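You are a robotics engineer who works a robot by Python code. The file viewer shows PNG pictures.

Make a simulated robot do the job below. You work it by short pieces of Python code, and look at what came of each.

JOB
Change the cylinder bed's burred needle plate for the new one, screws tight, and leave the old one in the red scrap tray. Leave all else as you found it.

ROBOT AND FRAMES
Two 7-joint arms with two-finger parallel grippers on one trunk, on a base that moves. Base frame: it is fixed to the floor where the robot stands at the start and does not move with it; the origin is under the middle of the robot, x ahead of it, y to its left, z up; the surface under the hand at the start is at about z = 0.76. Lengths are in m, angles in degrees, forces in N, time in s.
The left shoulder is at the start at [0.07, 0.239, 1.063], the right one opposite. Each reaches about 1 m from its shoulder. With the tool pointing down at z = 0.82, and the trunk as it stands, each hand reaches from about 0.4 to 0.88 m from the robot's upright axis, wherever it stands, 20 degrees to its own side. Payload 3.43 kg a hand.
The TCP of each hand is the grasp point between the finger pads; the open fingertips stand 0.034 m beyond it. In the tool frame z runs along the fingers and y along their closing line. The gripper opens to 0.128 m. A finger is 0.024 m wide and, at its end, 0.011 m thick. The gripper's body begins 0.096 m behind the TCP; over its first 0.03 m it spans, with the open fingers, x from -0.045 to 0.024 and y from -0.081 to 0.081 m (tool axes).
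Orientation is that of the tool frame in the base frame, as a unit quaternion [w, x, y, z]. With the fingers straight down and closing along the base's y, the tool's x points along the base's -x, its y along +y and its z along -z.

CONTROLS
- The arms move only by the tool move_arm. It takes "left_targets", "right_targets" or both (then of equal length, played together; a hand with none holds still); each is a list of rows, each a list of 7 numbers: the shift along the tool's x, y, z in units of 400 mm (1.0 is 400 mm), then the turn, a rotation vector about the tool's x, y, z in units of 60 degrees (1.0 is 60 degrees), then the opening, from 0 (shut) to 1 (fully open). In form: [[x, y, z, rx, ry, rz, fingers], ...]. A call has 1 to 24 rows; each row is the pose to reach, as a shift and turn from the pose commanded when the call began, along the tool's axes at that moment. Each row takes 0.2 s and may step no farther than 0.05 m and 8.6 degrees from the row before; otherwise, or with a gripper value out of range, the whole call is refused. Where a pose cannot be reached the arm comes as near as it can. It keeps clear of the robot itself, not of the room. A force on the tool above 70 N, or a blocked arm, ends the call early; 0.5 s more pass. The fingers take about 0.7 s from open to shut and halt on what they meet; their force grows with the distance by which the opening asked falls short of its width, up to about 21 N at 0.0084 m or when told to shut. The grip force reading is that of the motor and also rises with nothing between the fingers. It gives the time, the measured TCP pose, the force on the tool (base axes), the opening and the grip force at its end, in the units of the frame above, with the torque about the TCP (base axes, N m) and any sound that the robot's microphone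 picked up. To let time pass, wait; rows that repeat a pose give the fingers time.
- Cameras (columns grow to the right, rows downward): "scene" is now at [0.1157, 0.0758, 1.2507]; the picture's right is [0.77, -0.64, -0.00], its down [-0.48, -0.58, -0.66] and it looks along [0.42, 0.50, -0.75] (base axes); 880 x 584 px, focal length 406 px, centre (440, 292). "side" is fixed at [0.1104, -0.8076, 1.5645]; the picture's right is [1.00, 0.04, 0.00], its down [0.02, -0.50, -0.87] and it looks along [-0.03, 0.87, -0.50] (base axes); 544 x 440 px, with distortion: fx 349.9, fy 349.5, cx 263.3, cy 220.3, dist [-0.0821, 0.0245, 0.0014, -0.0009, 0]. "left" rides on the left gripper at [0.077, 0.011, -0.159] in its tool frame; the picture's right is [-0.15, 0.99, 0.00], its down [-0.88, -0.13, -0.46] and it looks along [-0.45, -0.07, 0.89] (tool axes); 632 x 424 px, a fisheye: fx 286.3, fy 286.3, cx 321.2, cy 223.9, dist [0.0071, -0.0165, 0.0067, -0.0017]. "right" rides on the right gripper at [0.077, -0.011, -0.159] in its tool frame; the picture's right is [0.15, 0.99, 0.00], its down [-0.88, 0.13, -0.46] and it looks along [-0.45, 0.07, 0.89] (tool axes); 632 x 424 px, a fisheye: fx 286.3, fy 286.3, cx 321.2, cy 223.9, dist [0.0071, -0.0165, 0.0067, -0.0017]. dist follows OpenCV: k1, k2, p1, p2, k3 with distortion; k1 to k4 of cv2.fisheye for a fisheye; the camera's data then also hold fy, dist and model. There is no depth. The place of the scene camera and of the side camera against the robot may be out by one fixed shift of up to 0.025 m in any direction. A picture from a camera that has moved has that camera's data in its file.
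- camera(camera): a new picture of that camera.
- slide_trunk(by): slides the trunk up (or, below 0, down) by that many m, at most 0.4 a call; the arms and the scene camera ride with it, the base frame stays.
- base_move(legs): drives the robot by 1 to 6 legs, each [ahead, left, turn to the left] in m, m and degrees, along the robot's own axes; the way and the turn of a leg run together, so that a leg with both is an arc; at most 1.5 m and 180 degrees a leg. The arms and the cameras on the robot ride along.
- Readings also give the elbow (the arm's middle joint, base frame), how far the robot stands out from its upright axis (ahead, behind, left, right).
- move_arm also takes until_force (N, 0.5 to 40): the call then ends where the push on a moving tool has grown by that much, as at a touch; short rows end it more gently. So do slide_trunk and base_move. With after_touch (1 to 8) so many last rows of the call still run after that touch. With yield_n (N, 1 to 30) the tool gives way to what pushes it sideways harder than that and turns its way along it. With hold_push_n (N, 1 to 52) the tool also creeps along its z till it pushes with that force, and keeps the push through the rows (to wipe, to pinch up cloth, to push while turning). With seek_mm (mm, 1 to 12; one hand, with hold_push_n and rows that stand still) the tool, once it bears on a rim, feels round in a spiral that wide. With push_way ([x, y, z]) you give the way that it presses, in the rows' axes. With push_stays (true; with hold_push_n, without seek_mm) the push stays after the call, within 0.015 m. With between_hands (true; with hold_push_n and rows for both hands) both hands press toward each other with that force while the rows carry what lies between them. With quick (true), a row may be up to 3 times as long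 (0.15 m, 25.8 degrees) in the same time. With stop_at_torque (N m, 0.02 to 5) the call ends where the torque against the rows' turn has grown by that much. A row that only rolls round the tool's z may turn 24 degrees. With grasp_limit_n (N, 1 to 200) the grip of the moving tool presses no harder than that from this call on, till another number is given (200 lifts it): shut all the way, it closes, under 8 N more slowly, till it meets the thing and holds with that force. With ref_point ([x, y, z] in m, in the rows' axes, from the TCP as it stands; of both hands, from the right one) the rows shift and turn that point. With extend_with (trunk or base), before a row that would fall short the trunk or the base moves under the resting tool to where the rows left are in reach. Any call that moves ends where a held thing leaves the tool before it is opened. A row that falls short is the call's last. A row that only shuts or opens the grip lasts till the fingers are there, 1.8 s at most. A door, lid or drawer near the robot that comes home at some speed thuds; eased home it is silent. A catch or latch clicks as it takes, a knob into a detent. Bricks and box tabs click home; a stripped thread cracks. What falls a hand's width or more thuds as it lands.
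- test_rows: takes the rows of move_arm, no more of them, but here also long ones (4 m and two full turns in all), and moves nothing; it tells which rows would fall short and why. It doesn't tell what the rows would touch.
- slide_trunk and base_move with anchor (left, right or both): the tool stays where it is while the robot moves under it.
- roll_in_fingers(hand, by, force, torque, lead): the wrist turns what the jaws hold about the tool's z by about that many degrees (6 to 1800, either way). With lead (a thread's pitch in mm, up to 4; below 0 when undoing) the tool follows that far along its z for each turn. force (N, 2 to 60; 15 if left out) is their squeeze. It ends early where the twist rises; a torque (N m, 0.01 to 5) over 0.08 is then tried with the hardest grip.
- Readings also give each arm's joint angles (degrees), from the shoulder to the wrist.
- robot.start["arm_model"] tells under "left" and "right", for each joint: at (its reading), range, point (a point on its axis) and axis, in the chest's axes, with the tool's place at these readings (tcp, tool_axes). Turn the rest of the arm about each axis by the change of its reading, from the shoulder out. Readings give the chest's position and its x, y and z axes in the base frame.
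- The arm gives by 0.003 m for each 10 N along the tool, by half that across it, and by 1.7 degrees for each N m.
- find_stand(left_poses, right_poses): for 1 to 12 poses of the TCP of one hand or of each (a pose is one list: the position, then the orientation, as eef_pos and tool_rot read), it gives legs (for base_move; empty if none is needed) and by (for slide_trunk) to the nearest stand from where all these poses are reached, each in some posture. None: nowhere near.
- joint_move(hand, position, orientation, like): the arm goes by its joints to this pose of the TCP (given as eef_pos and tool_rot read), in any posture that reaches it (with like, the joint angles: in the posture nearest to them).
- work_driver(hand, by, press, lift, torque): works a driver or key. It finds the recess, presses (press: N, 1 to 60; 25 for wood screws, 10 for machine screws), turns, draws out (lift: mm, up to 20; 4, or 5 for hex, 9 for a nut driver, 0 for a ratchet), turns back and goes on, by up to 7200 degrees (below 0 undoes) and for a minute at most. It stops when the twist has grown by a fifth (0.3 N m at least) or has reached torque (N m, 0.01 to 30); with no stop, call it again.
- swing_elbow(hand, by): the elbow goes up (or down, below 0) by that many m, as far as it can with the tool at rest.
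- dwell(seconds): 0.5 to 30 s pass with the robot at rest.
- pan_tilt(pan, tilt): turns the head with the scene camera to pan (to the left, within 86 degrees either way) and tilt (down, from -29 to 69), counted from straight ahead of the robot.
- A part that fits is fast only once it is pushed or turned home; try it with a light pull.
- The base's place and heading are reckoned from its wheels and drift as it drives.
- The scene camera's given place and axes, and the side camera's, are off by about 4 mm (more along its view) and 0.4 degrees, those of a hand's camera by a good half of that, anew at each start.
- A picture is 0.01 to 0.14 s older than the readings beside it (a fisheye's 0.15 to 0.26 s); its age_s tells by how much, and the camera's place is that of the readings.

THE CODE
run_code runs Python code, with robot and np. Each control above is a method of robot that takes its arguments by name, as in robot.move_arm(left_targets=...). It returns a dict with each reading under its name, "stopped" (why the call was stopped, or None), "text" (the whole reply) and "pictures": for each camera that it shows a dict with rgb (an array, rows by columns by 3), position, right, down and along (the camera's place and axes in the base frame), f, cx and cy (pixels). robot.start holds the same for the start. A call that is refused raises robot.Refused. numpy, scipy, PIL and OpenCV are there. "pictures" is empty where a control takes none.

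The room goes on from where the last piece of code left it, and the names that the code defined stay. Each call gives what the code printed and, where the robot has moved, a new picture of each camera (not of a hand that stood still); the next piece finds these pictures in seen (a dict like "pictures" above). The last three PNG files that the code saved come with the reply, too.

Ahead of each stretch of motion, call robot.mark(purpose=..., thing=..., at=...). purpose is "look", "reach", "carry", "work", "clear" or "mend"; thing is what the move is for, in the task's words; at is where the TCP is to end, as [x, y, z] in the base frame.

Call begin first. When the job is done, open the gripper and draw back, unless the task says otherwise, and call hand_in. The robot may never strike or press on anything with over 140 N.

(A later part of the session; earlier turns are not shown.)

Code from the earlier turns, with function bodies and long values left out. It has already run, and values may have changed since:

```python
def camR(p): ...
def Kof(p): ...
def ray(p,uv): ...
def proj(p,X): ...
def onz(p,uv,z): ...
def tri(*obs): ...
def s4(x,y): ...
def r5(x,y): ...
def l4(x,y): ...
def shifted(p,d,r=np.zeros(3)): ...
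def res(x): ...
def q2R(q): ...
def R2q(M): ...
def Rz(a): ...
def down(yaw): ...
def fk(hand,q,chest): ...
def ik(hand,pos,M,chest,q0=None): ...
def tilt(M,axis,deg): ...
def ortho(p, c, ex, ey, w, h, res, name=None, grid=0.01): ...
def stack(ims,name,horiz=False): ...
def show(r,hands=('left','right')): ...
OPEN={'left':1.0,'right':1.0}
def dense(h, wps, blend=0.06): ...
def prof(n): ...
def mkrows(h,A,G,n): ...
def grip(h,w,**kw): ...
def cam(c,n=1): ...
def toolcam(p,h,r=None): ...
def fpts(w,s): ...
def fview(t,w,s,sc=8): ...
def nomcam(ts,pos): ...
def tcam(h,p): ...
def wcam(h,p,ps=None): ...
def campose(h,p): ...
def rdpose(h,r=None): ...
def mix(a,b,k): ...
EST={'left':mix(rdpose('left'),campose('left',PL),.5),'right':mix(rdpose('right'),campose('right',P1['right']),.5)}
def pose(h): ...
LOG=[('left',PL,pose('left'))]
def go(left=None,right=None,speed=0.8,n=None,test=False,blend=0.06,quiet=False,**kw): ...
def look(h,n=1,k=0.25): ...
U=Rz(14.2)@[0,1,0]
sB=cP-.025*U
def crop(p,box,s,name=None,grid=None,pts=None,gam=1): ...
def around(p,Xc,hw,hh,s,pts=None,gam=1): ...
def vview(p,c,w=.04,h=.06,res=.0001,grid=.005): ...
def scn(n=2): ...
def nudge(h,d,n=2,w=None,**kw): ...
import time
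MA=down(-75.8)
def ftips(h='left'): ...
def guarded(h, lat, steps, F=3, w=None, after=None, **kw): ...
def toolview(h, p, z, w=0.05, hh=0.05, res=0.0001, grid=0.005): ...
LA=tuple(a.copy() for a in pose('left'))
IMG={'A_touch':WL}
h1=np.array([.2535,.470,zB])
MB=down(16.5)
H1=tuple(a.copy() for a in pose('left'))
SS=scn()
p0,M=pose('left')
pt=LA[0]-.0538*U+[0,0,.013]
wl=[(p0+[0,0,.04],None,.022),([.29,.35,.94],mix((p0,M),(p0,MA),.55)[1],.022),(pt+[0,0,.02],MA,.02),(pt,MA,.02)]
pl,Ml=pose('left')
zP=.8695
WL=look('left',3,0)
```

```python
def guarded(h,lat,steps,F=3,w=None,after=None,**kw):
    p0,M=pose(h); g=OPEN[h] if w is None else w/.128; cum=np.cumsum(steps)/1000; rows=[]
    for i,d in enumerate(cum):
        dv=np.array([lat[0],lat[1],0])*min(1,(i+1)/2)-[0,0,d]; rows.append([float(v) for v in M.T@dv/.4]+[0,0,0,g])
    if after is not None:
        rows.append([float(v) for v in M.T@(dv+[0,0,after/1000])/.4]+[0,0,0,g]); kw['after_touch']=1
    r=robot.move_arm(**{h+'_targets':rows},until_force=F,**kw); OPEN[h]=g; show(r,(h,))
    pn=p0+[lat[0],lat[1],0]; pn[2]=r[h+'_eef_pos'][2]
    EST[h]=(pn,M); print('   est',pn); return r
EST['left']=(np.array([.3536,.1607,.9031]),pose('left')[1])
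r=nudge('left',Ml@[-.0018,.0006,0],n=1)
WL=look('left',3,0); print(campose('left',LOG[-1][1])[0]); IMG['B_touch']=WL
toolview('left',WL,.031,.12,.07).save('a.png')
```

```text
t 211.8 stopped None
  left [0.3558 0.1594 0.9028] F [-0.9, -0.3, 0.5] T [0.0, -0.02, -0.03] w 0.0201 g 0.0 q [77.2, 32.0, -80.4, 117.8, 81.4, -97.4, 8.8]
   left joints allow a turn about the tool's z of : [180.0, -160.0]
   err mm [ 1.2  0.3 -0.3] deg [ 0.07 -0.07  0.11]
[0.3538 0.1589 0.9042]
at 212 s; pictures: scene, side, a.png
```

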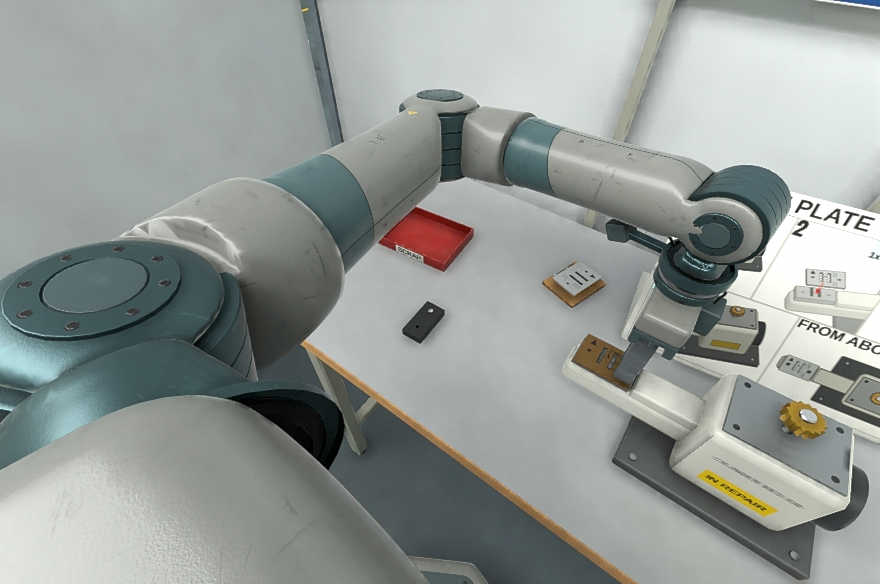

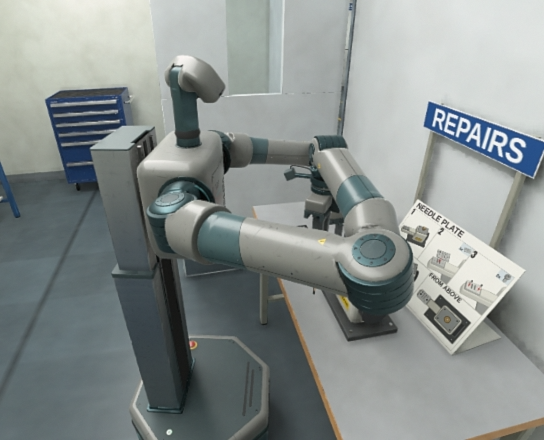

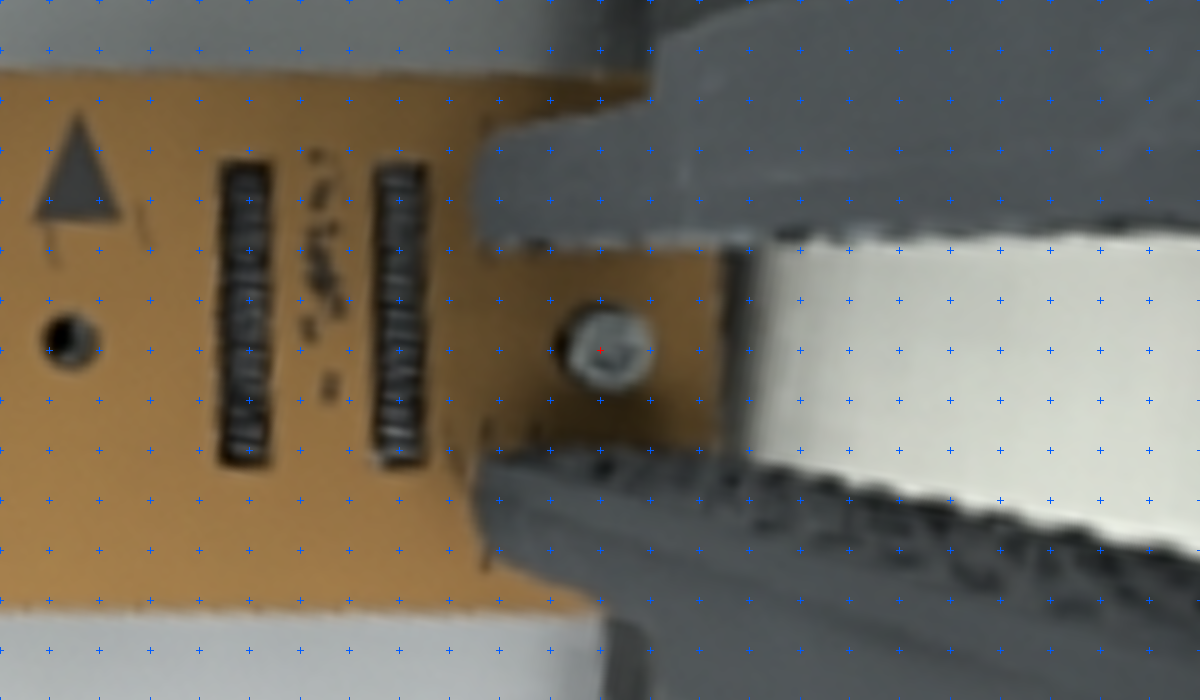

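```python
LB=tuple(a.copy() for a in pose('left'))
robot.mark(purpose='work',thing='needle plate screw',at=(LB[0]+[0,0,.006]).tolist())
r=robot.roll_in_fingers(hand='left',by=-750,force=15,lead=-0.8); show(r,('left',)); OPEN['left']=r['left_width']/.128
EST['left']=rdpose('left'); WL=look('left',3,.5); print(pose('left'))
toolview('left',WL,.031,.12,.07).save('a.png')
```

```text
t 244.2 stopped None
  left [0.3537 0.1596 0.9066] F [-0.3, -1.1, -0.4] T [-0.03, -0.03, 0.03] w 0.0153 g 0.1 q [73.0, 31.3, -74.8, 118.5, 79.1, -102.2, 37.6]
   left_mean force : [-0.21, -0.27, -1.86]
   right_mean force : [0.31, 0.06, -0.54]
   fingers rolled : -750.0
   strokes : 6
(array([0.3541, 0.1597, 0.9072]), array([[-0.688 ,  0.7256,  0.0115],
       [ 0.7257,  0.688 ,  0.0038],
       [-0.0052,  0.0109, -0.9999]]))
at 244 s; pictures: scene, left, side, a.png
```

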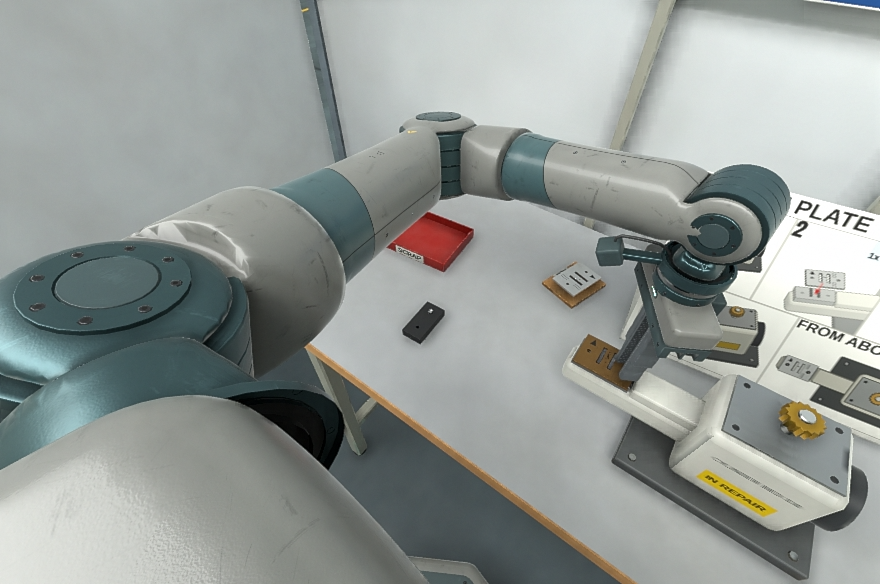

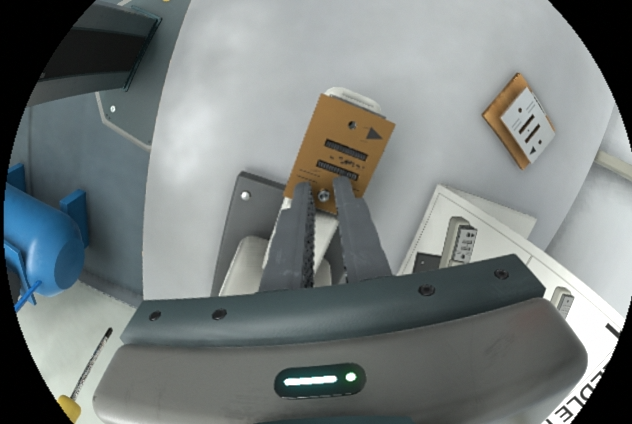

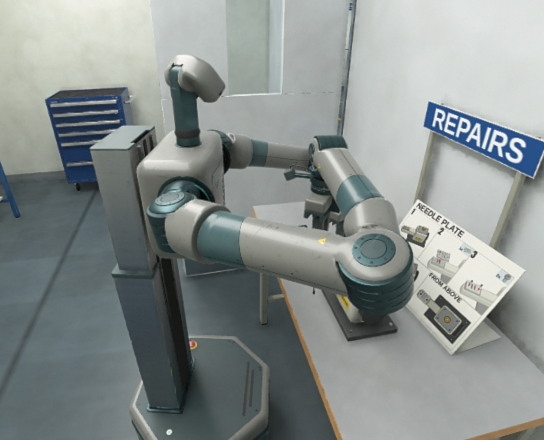

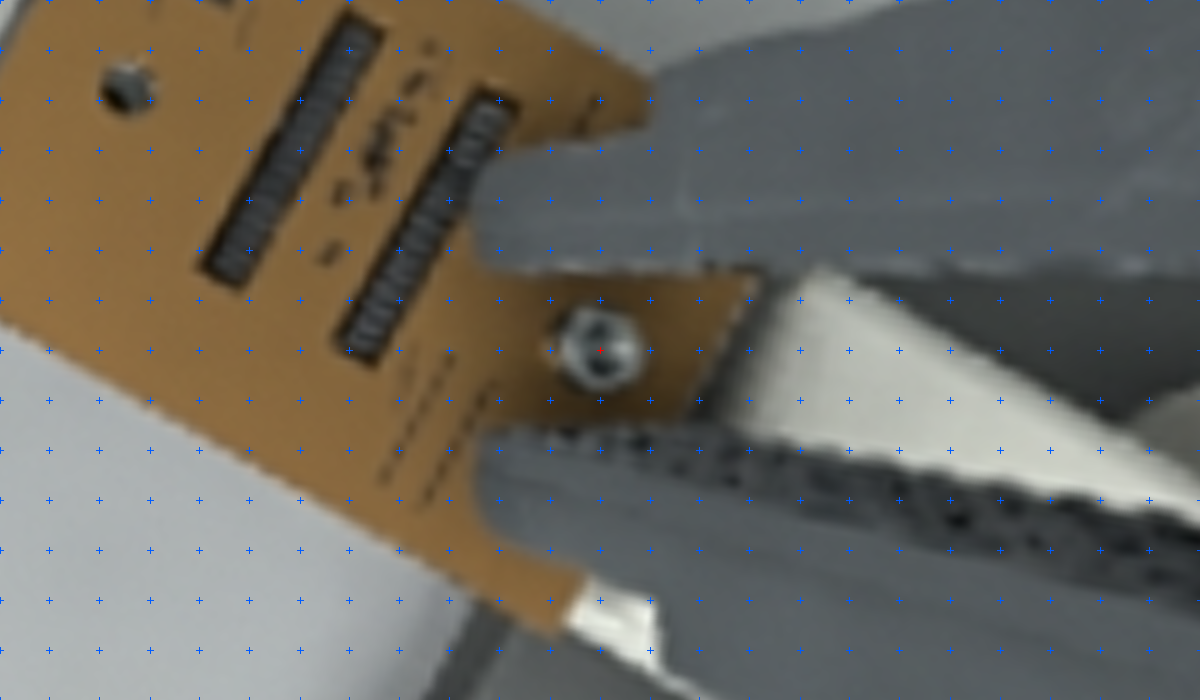

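```python
r=nudge('left',[0,0,-.0016],n=1)
r=robot.roll_in_fingers(hand='left',by=-1080,force=15,lead=-0.8); show(r,('left',))
EST['left']=rdpose('left'); WL=look('left',3,.5);SS=scn();WR=look('right',2,0); print(pose('left'))
toolview('left',WL,.031,.12,.07).save('a.png')
stack([around(p,sB,40,40,7) for p in(WR,SS)],'b.png',True)
```

```text
t 244.9 stopped None
  left [0.3555 0.1592 0.9046] F [-0.6, -0.2, -0.8] T [0.0, 0.03, 0.02] w 0.0153 g 0.2 q [74.2, 31.3, -76.9, 118.3, 79.4, -100.6, 38.0]
   left joints allow a turn about the tool's z of : [210.0, -130.0]
   err mm [ 1.4 -0.5 -1. ] deg [-0.02 -0.05  0.01]
t 278.3 stopped it has come off its thread and is still held
  left [0.354  0.1601 0.9114] F [0.2, 0.3, -0.7] T [-0.01, 0.0, 0.03] w 0.008 g 15.5 q [68.9, 29.8, -68.9, 118.5, 77.4, -107.6, 146.8]
   fingers rolled : -830.0
   strokes : 6
(array([0.3543, 0.1601, 0.912 ]), array([[-0.4468, -0.8946,  0.0088],
       [-0.8946,  0.4469,  0.0057],
       [-0.0091, -0.0053, -0.9999]]))
box 460 141 scale 7
box 586 327 scale 7
at 278 s; pictures: scene, left, side, a.png, b.png
```

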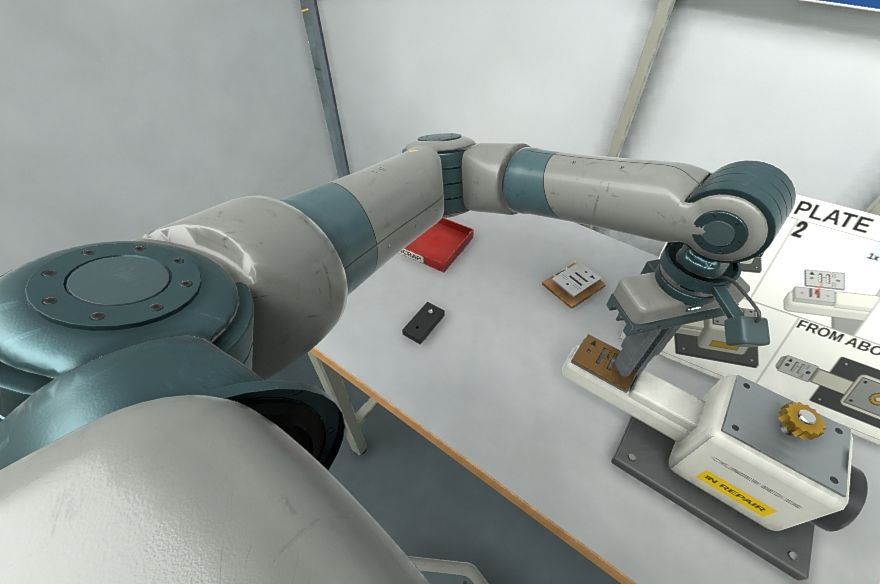

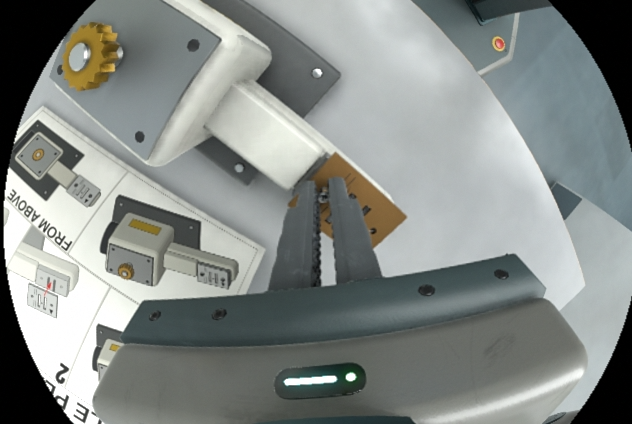

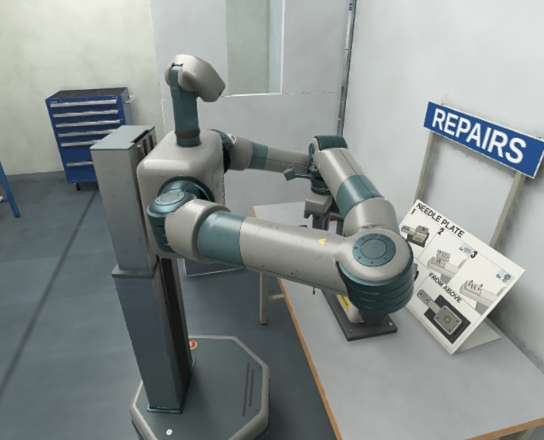

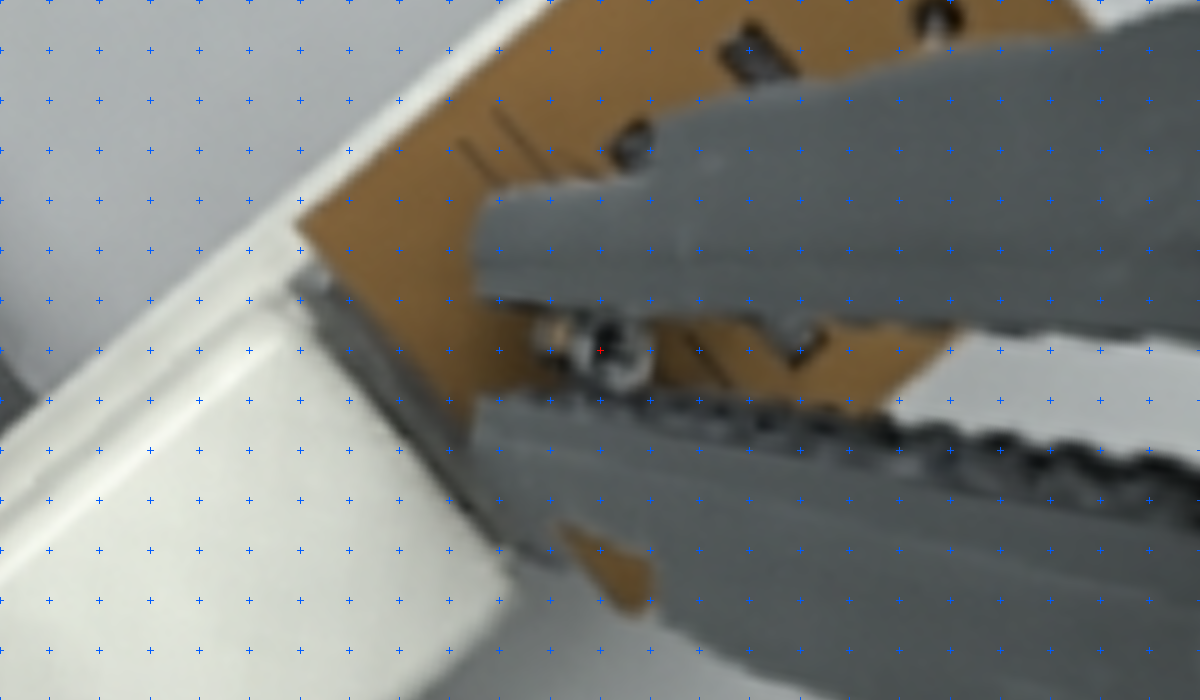

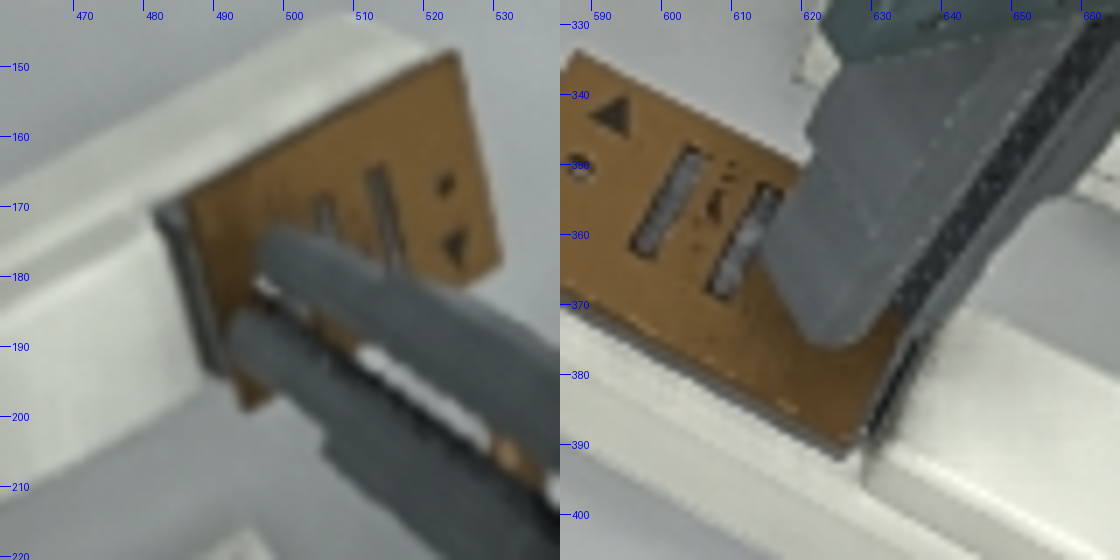

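```python
OPEN['left']=0
H1=(np.array([.2542,.4715,.8105]),H1[1])
h2=H1[0]+H1[1]@[.0404,.0021,.034]; zB=.7765; h2[2]=zB; print(h2)
p0,M=pose('left'); pt=h2+[0,0,.034+.013]
wl=[(p0+[0,0,.035],None,0),([.26,.37,.91],mix((p0,M),(p0,MB),.85)[1],0),(pt+[0,0,.025],MB,0),(pt,MB,0)]
go(left=wl,test=True,blend=.03)
robot.mark(purpose='carry',thing='needle plate screw',at=(h2+[0,0,.035]).tolist())
r=go(left=wl,blend=.03,speed=.7)
WL=look('left',3);SS=scn(); print(pose('left'))
pl,Ml=pose('left')
toolview('left',WL,pl[2]-zB,.12,.07).save('a.png')
stack([around(SS,h2,40,55,7,None,gam=.6),around(WL,h2,40,55,7,None,gam=.6)],'b.png',True)
```

```text
[0.2149 0.4619 0.7765]
rows 14 maxstep 0.749963348902394
every row is in reach
t 282.4 stopped None
  left [0.2149 0.463  0.8211] F [0.4, -0.5, 0.1] T [-0.02, -0.01, 0.0] w 0.008 g 15.5 q [60.1, 81.8, -82.3, 134.7, 71.2, -77.5, 71.4]
   left joints allow a turn about the tool's z of : [240.0, -100.0]
   err mm [-0.   1.1 -2.4] deg [0.   0.   0.18]
(array([0.2147, 0.4622, 0.8226]), array([[-0.9585, -0.2852, -0.0001],
       [-0.2852,  0.9585, -0.0002],
       [ 0.0001, -0.0001, -1.    ]]))
box 379 271 scale 7
box 283 133 scale 7
at 282 s; pictures: scene, left, side, a.png, b.png
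```

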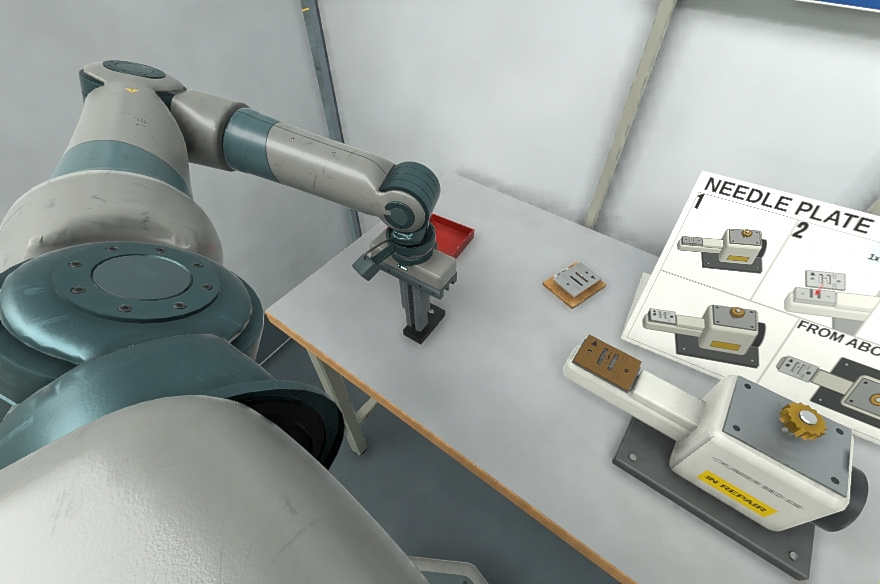

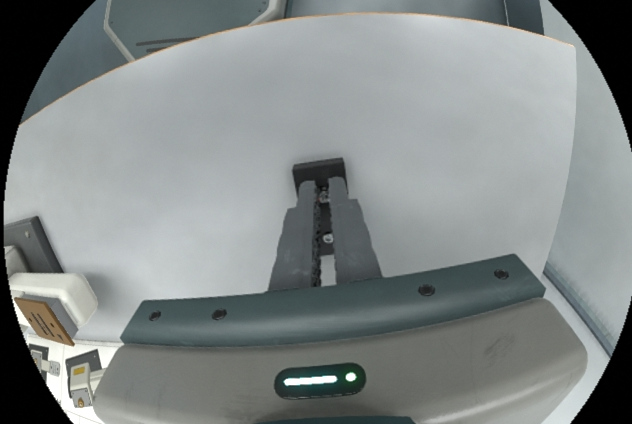

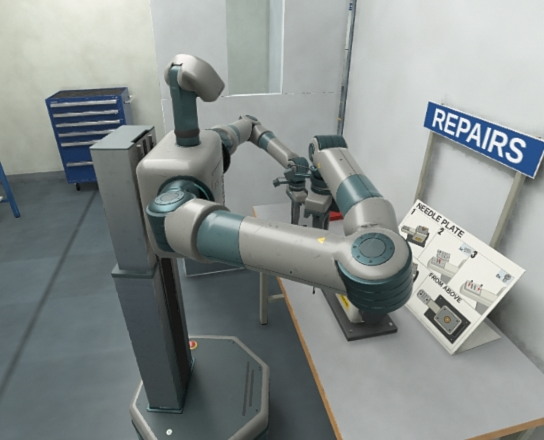

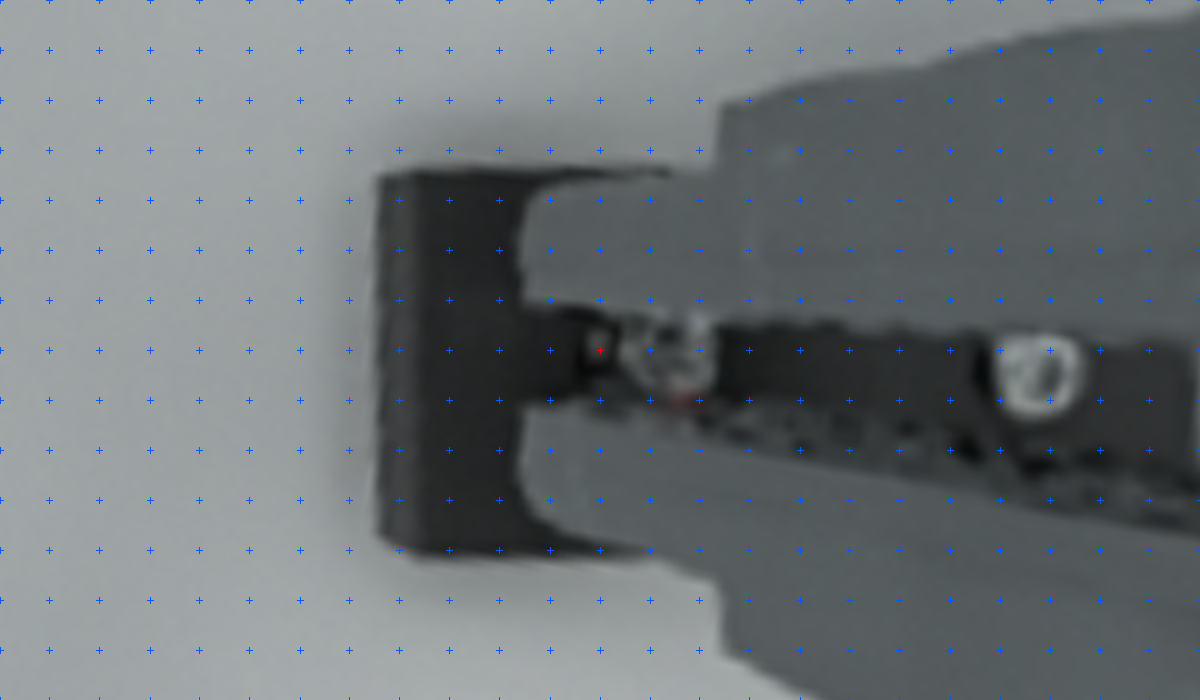

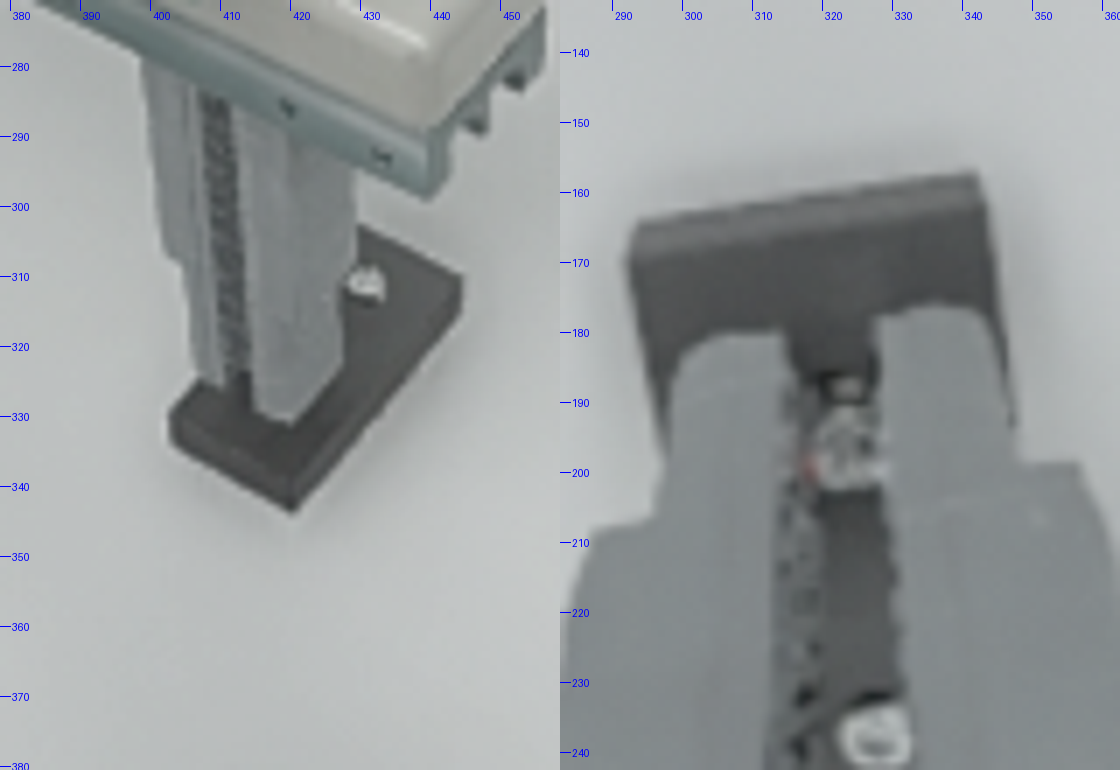

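```python
IMG['h2_above']=WL
r=guarded('left',Ml@[-.0007,-.0015,0],[.5,.5,1,1,1,1,1.5,1.5,1,1,1,1,1,1,1],F=2.5,after=.7)
WL=look('left',3,0);SS=scn();print(campose('left',LOG[-1][1])[0])
toolview('left',WL,.035,.12,.07).save('a.png')
stack([around(SS,h2,40,55,7,None,gam=.6),around(WL,h2,40,55,7,None,gam=.6)],'b.png',True)
```

```text
t 284.4 stopped None
  left [0.2153 0.4601 0.8194] F [-0.9, 0.5, -0.1] T [-0.03, 0.0, 0.02] w 0.008 g 15.2 q [59.9, 81.3, -82.2, 134.5, 71.0, -77.6, 71.8]
   left joints allow a turn about the tool's z of : [240.0, -100.0]
   a touch in row 6; it went on from row 16 : 
   est [0.2158 0.4609 0.8194]
[0.2159 0.4596 0.8196]
box 379 271 scale 7
box 285 134 scale 7
at 284 s; pictures: scene, side, a.png, b.png
```

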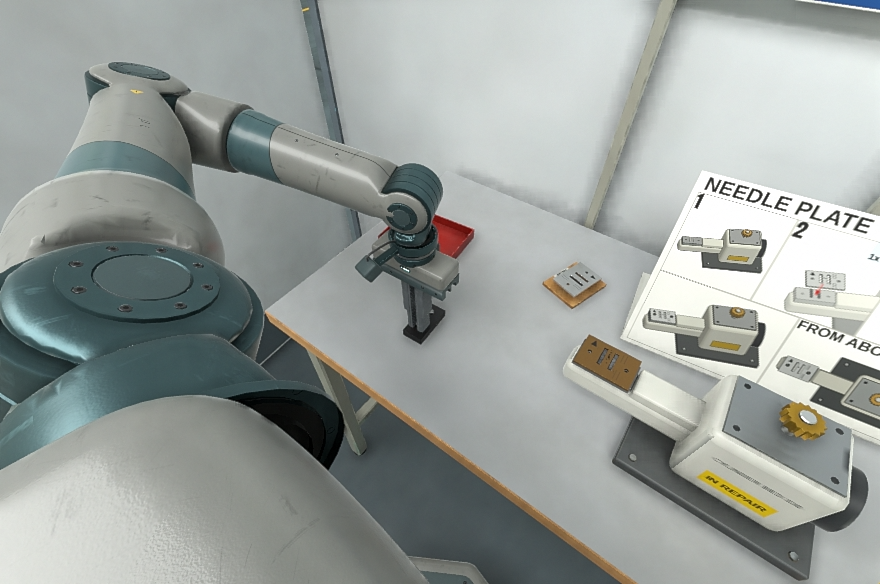

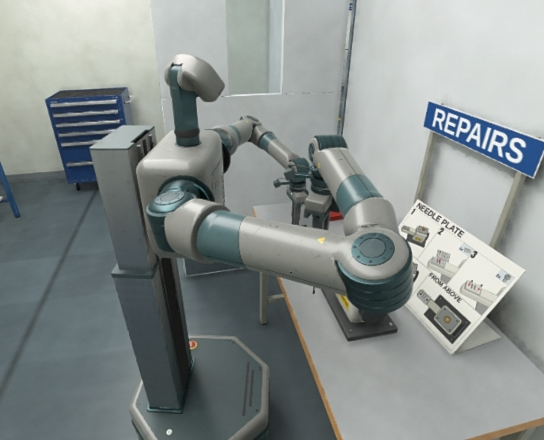

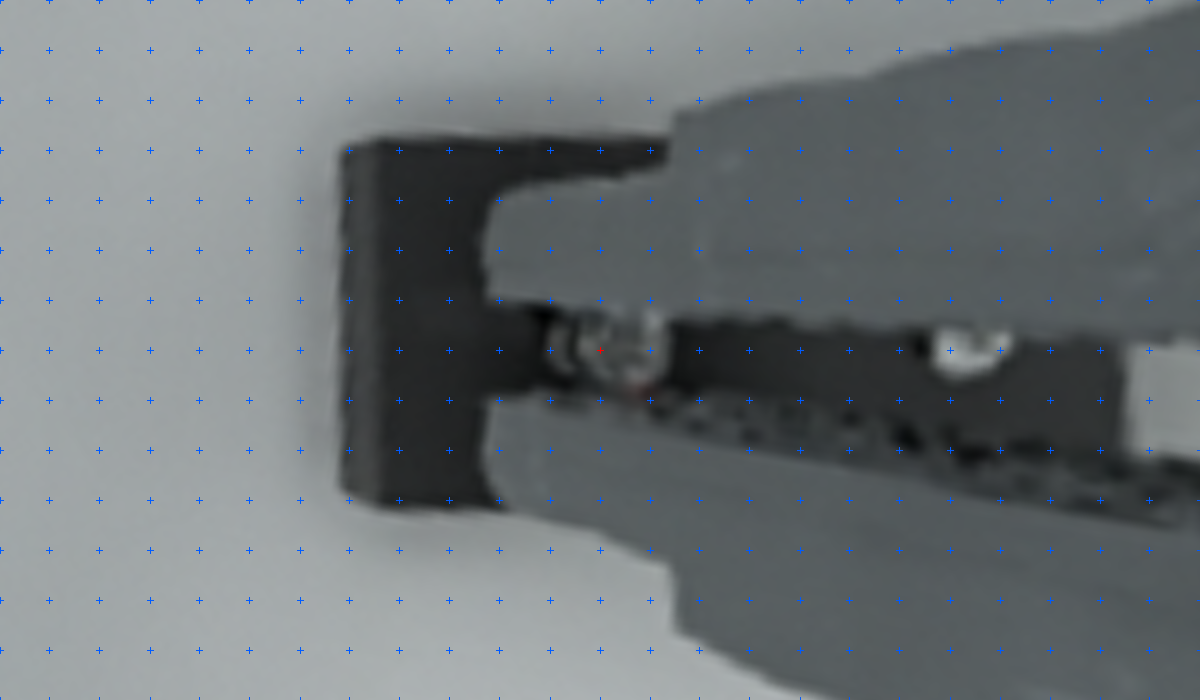

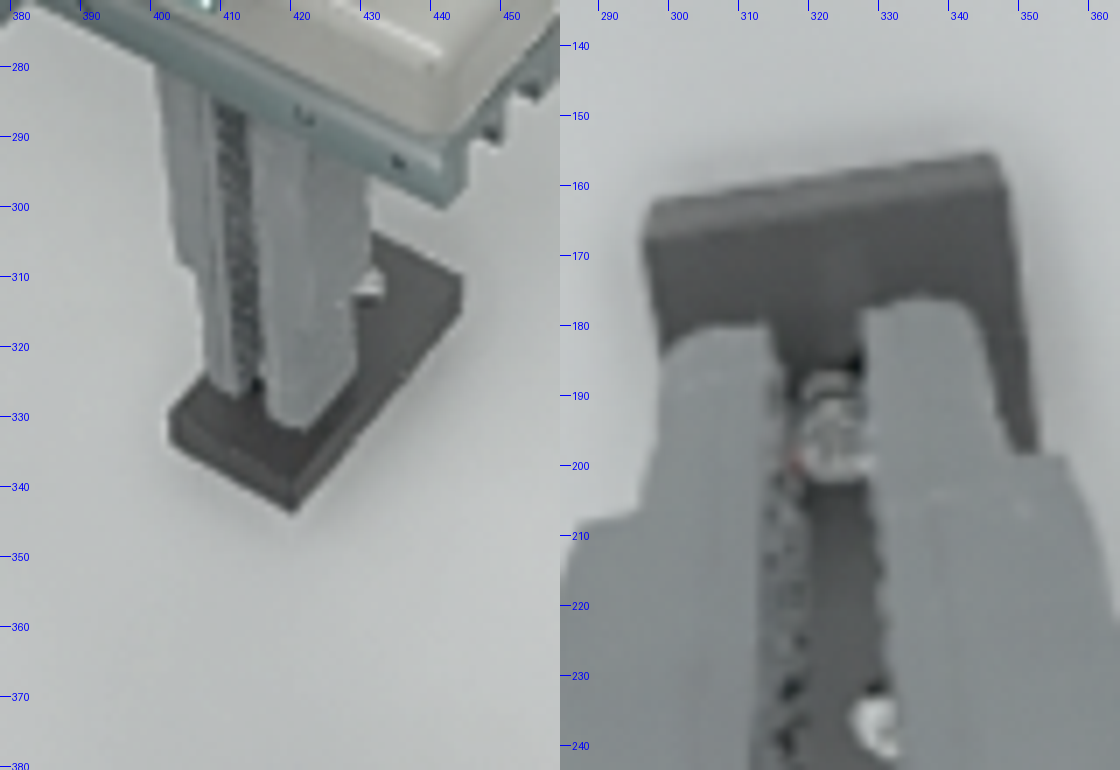

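```python
r=nudge('left',Ml@[.0004,.0024,-.0003],n=2)
WL=look('left',3,0); a=toolview('left',WL,.0425,.12,.05)
time.sleep(1.0)
WL=look('left',3,0); b=toolview('left',WL,.0425,.12,.05)
stack([a,b],'a.png')
```

```text
t 285.2 stopped None
  left [0.2143 0.4608 0.8207] F [-0.6, 0.2, 0.5] T [0.02, -0.01, -0.02] w 0.008 g 15.1 q [59.9, 81.6, -82.2, 134.6, 71.0, -77.5, 71.6]
   left joints allow a turn about the tool's z of : [240.0, -100.0]
   err mm [-0.5 -2.3  1. ] deg [ 0.01 -0.01  0.11]
at 285 s; pictures: scene, side, a.png
```

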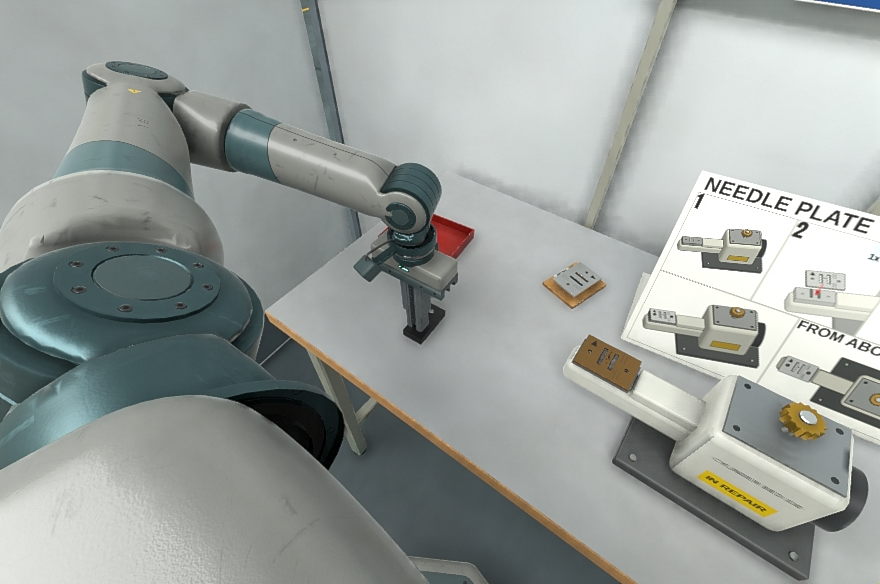

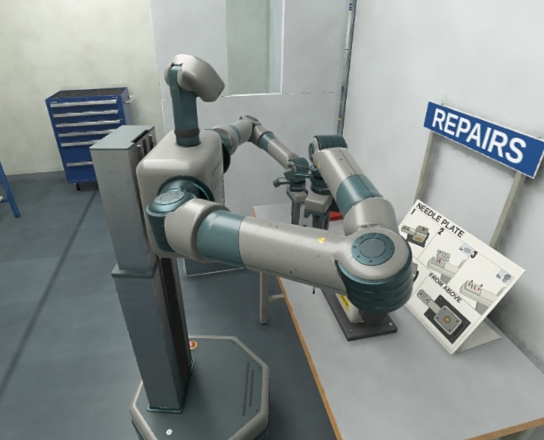

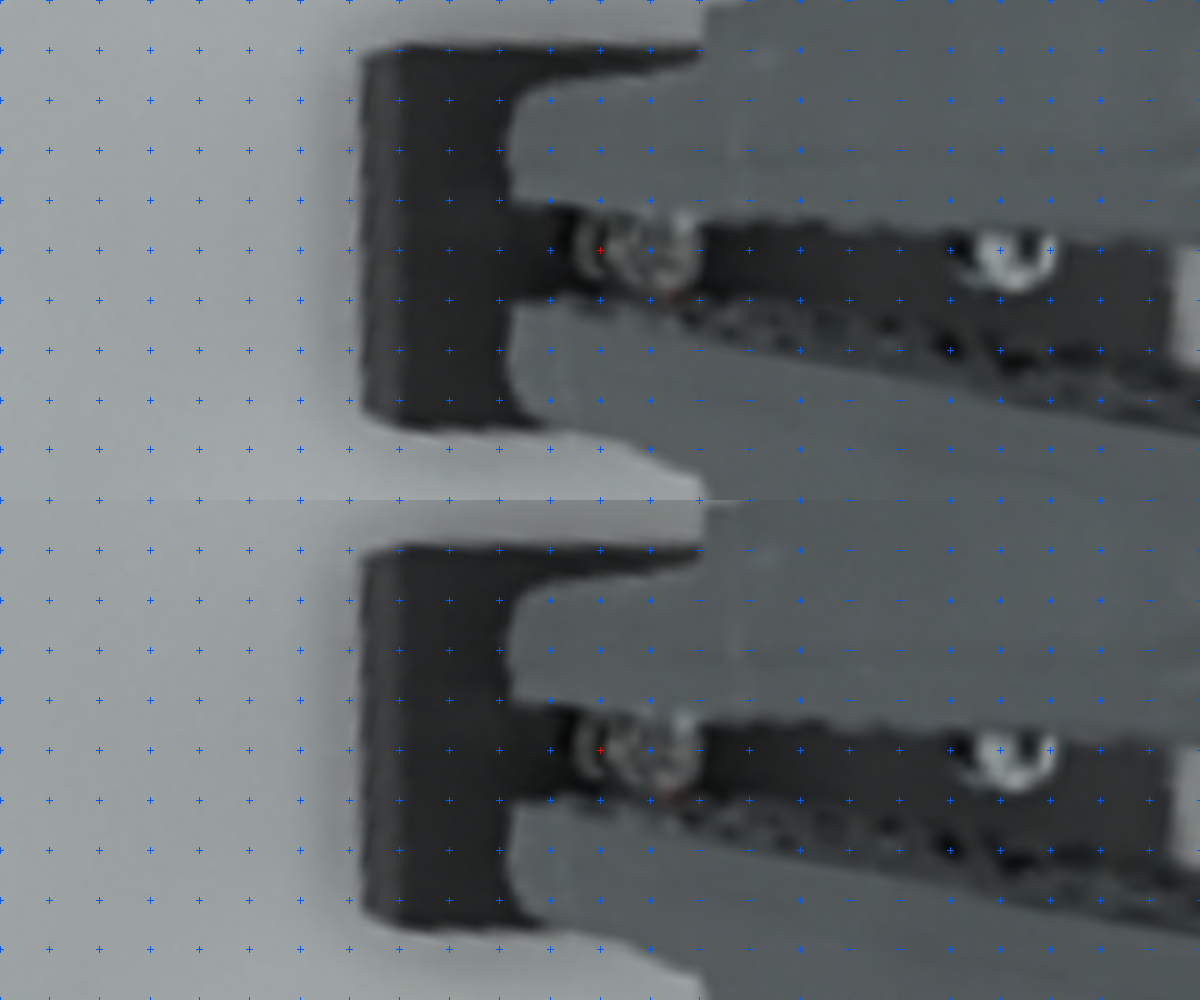

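```python
r=robot.dwell(seconds=0.5); show(r,('left',))
WL=look('left',3,0); b=toolview('left',WL,.0425,.12,.05)
stack([a,b],'a.png')
```

```text
t 285.7 stopped None
  left [0.214  0.4612 0.8206] F [0.6, -0.3, 0.0] T [0.04, -0.03, 0.02] w 0.008 g 15.1 q [59.9, 81.7, -82.2, 134.6, 71.0, -77.5, 71.5]
   left_mean force : [0.1, 0.0, -0.26]
   right_mean force : [-0.06, 0.1, -0.75]
at 286 s; pictures: scene, side, a.png
```

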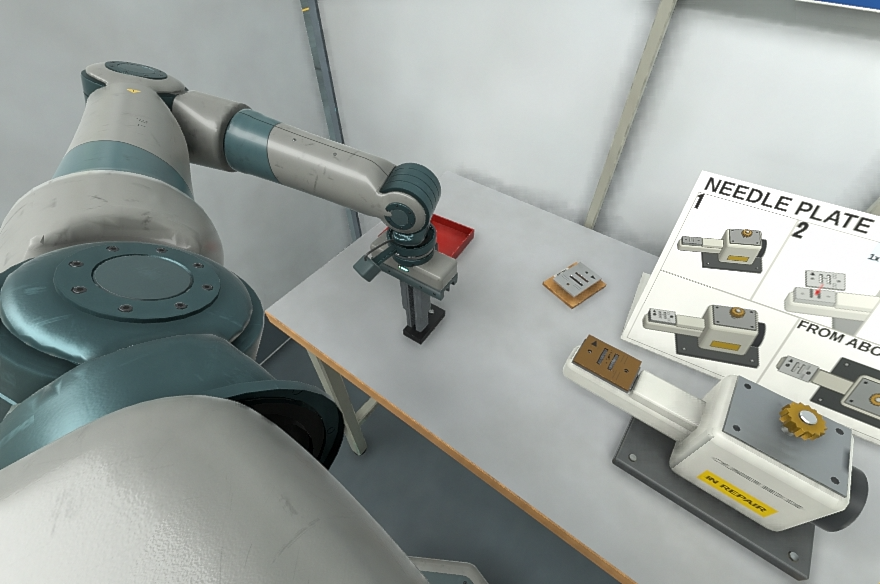

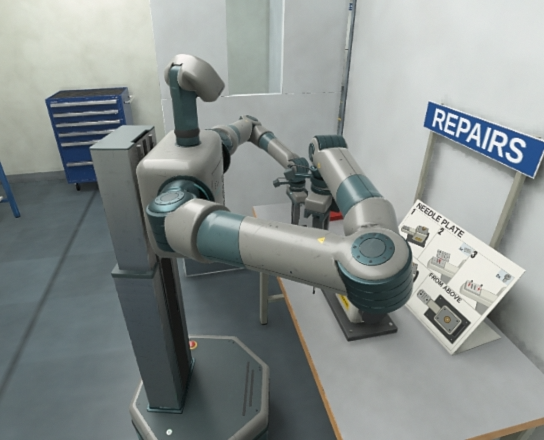

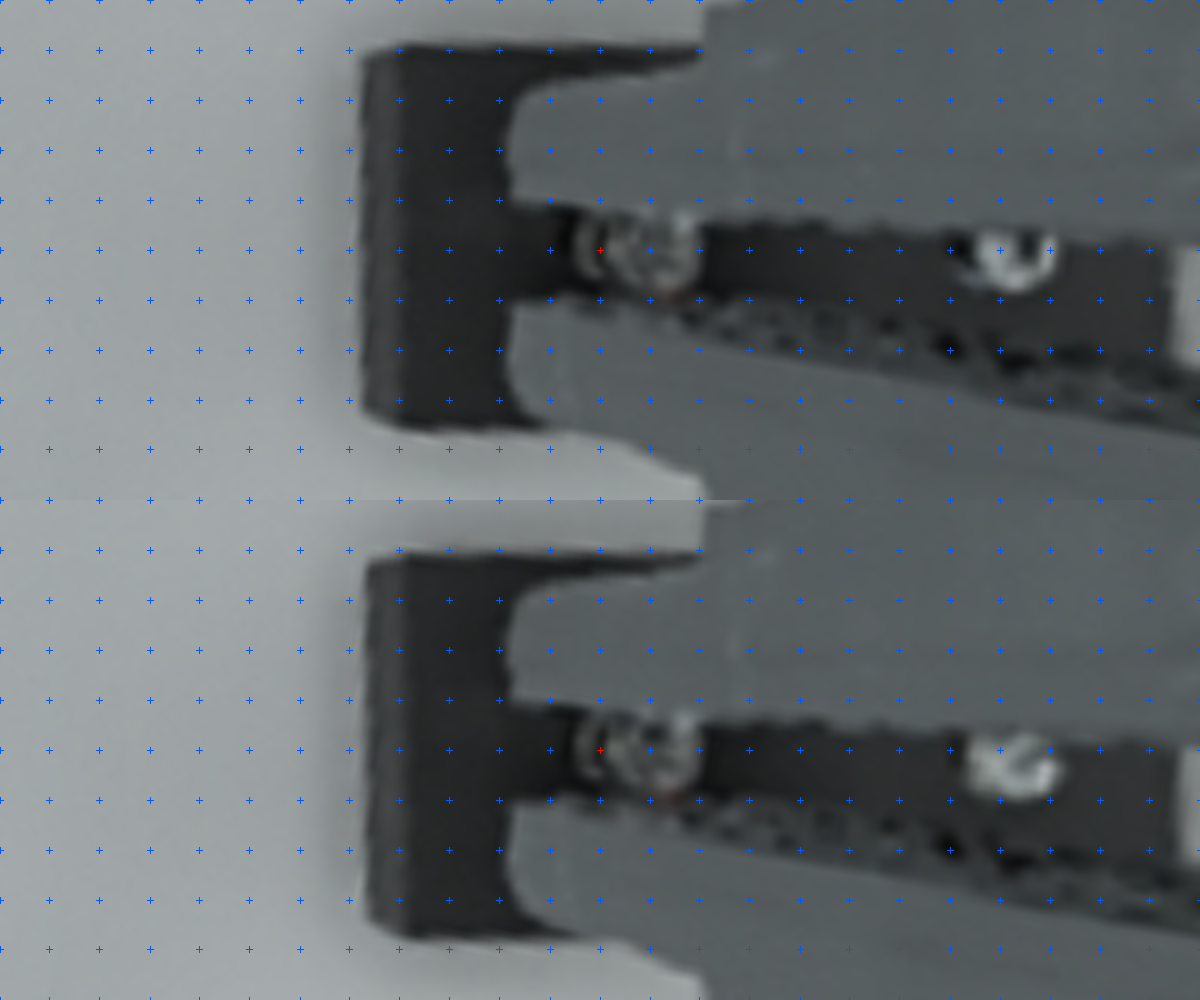

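```python
r=guarded('left',[0,0],[1,1,1,1.5,1.5,1,1,1,1,1,1,1],F=2.5,after=.7)
WL=look('left',3,0);SS=scn();print(campose('left',LOG[-1][1])[0])
toolview('left',WL,.035,.12,.07).save('a.png')
```

```text
t 289.1 stopped None
  left [0.214  0.4638 0.8101] F [-1.1, 0.0, 0.0] T [0.0, 0.0, -0.02] w 0.008 g 15.2 q [58.8, 81.4, -82.7, 134.0, 69.8, -76.5, 71.5]
   left joints allow a turn about the tool's z of : [240.0, -100.0]
   a touch in row 12; it went on from row 13 : 
   est [0.2148 0.4631 0.8101]
[0.2142 0.4628 0.8114]
at 289 s; pictures: scene, left, side, a.png
```

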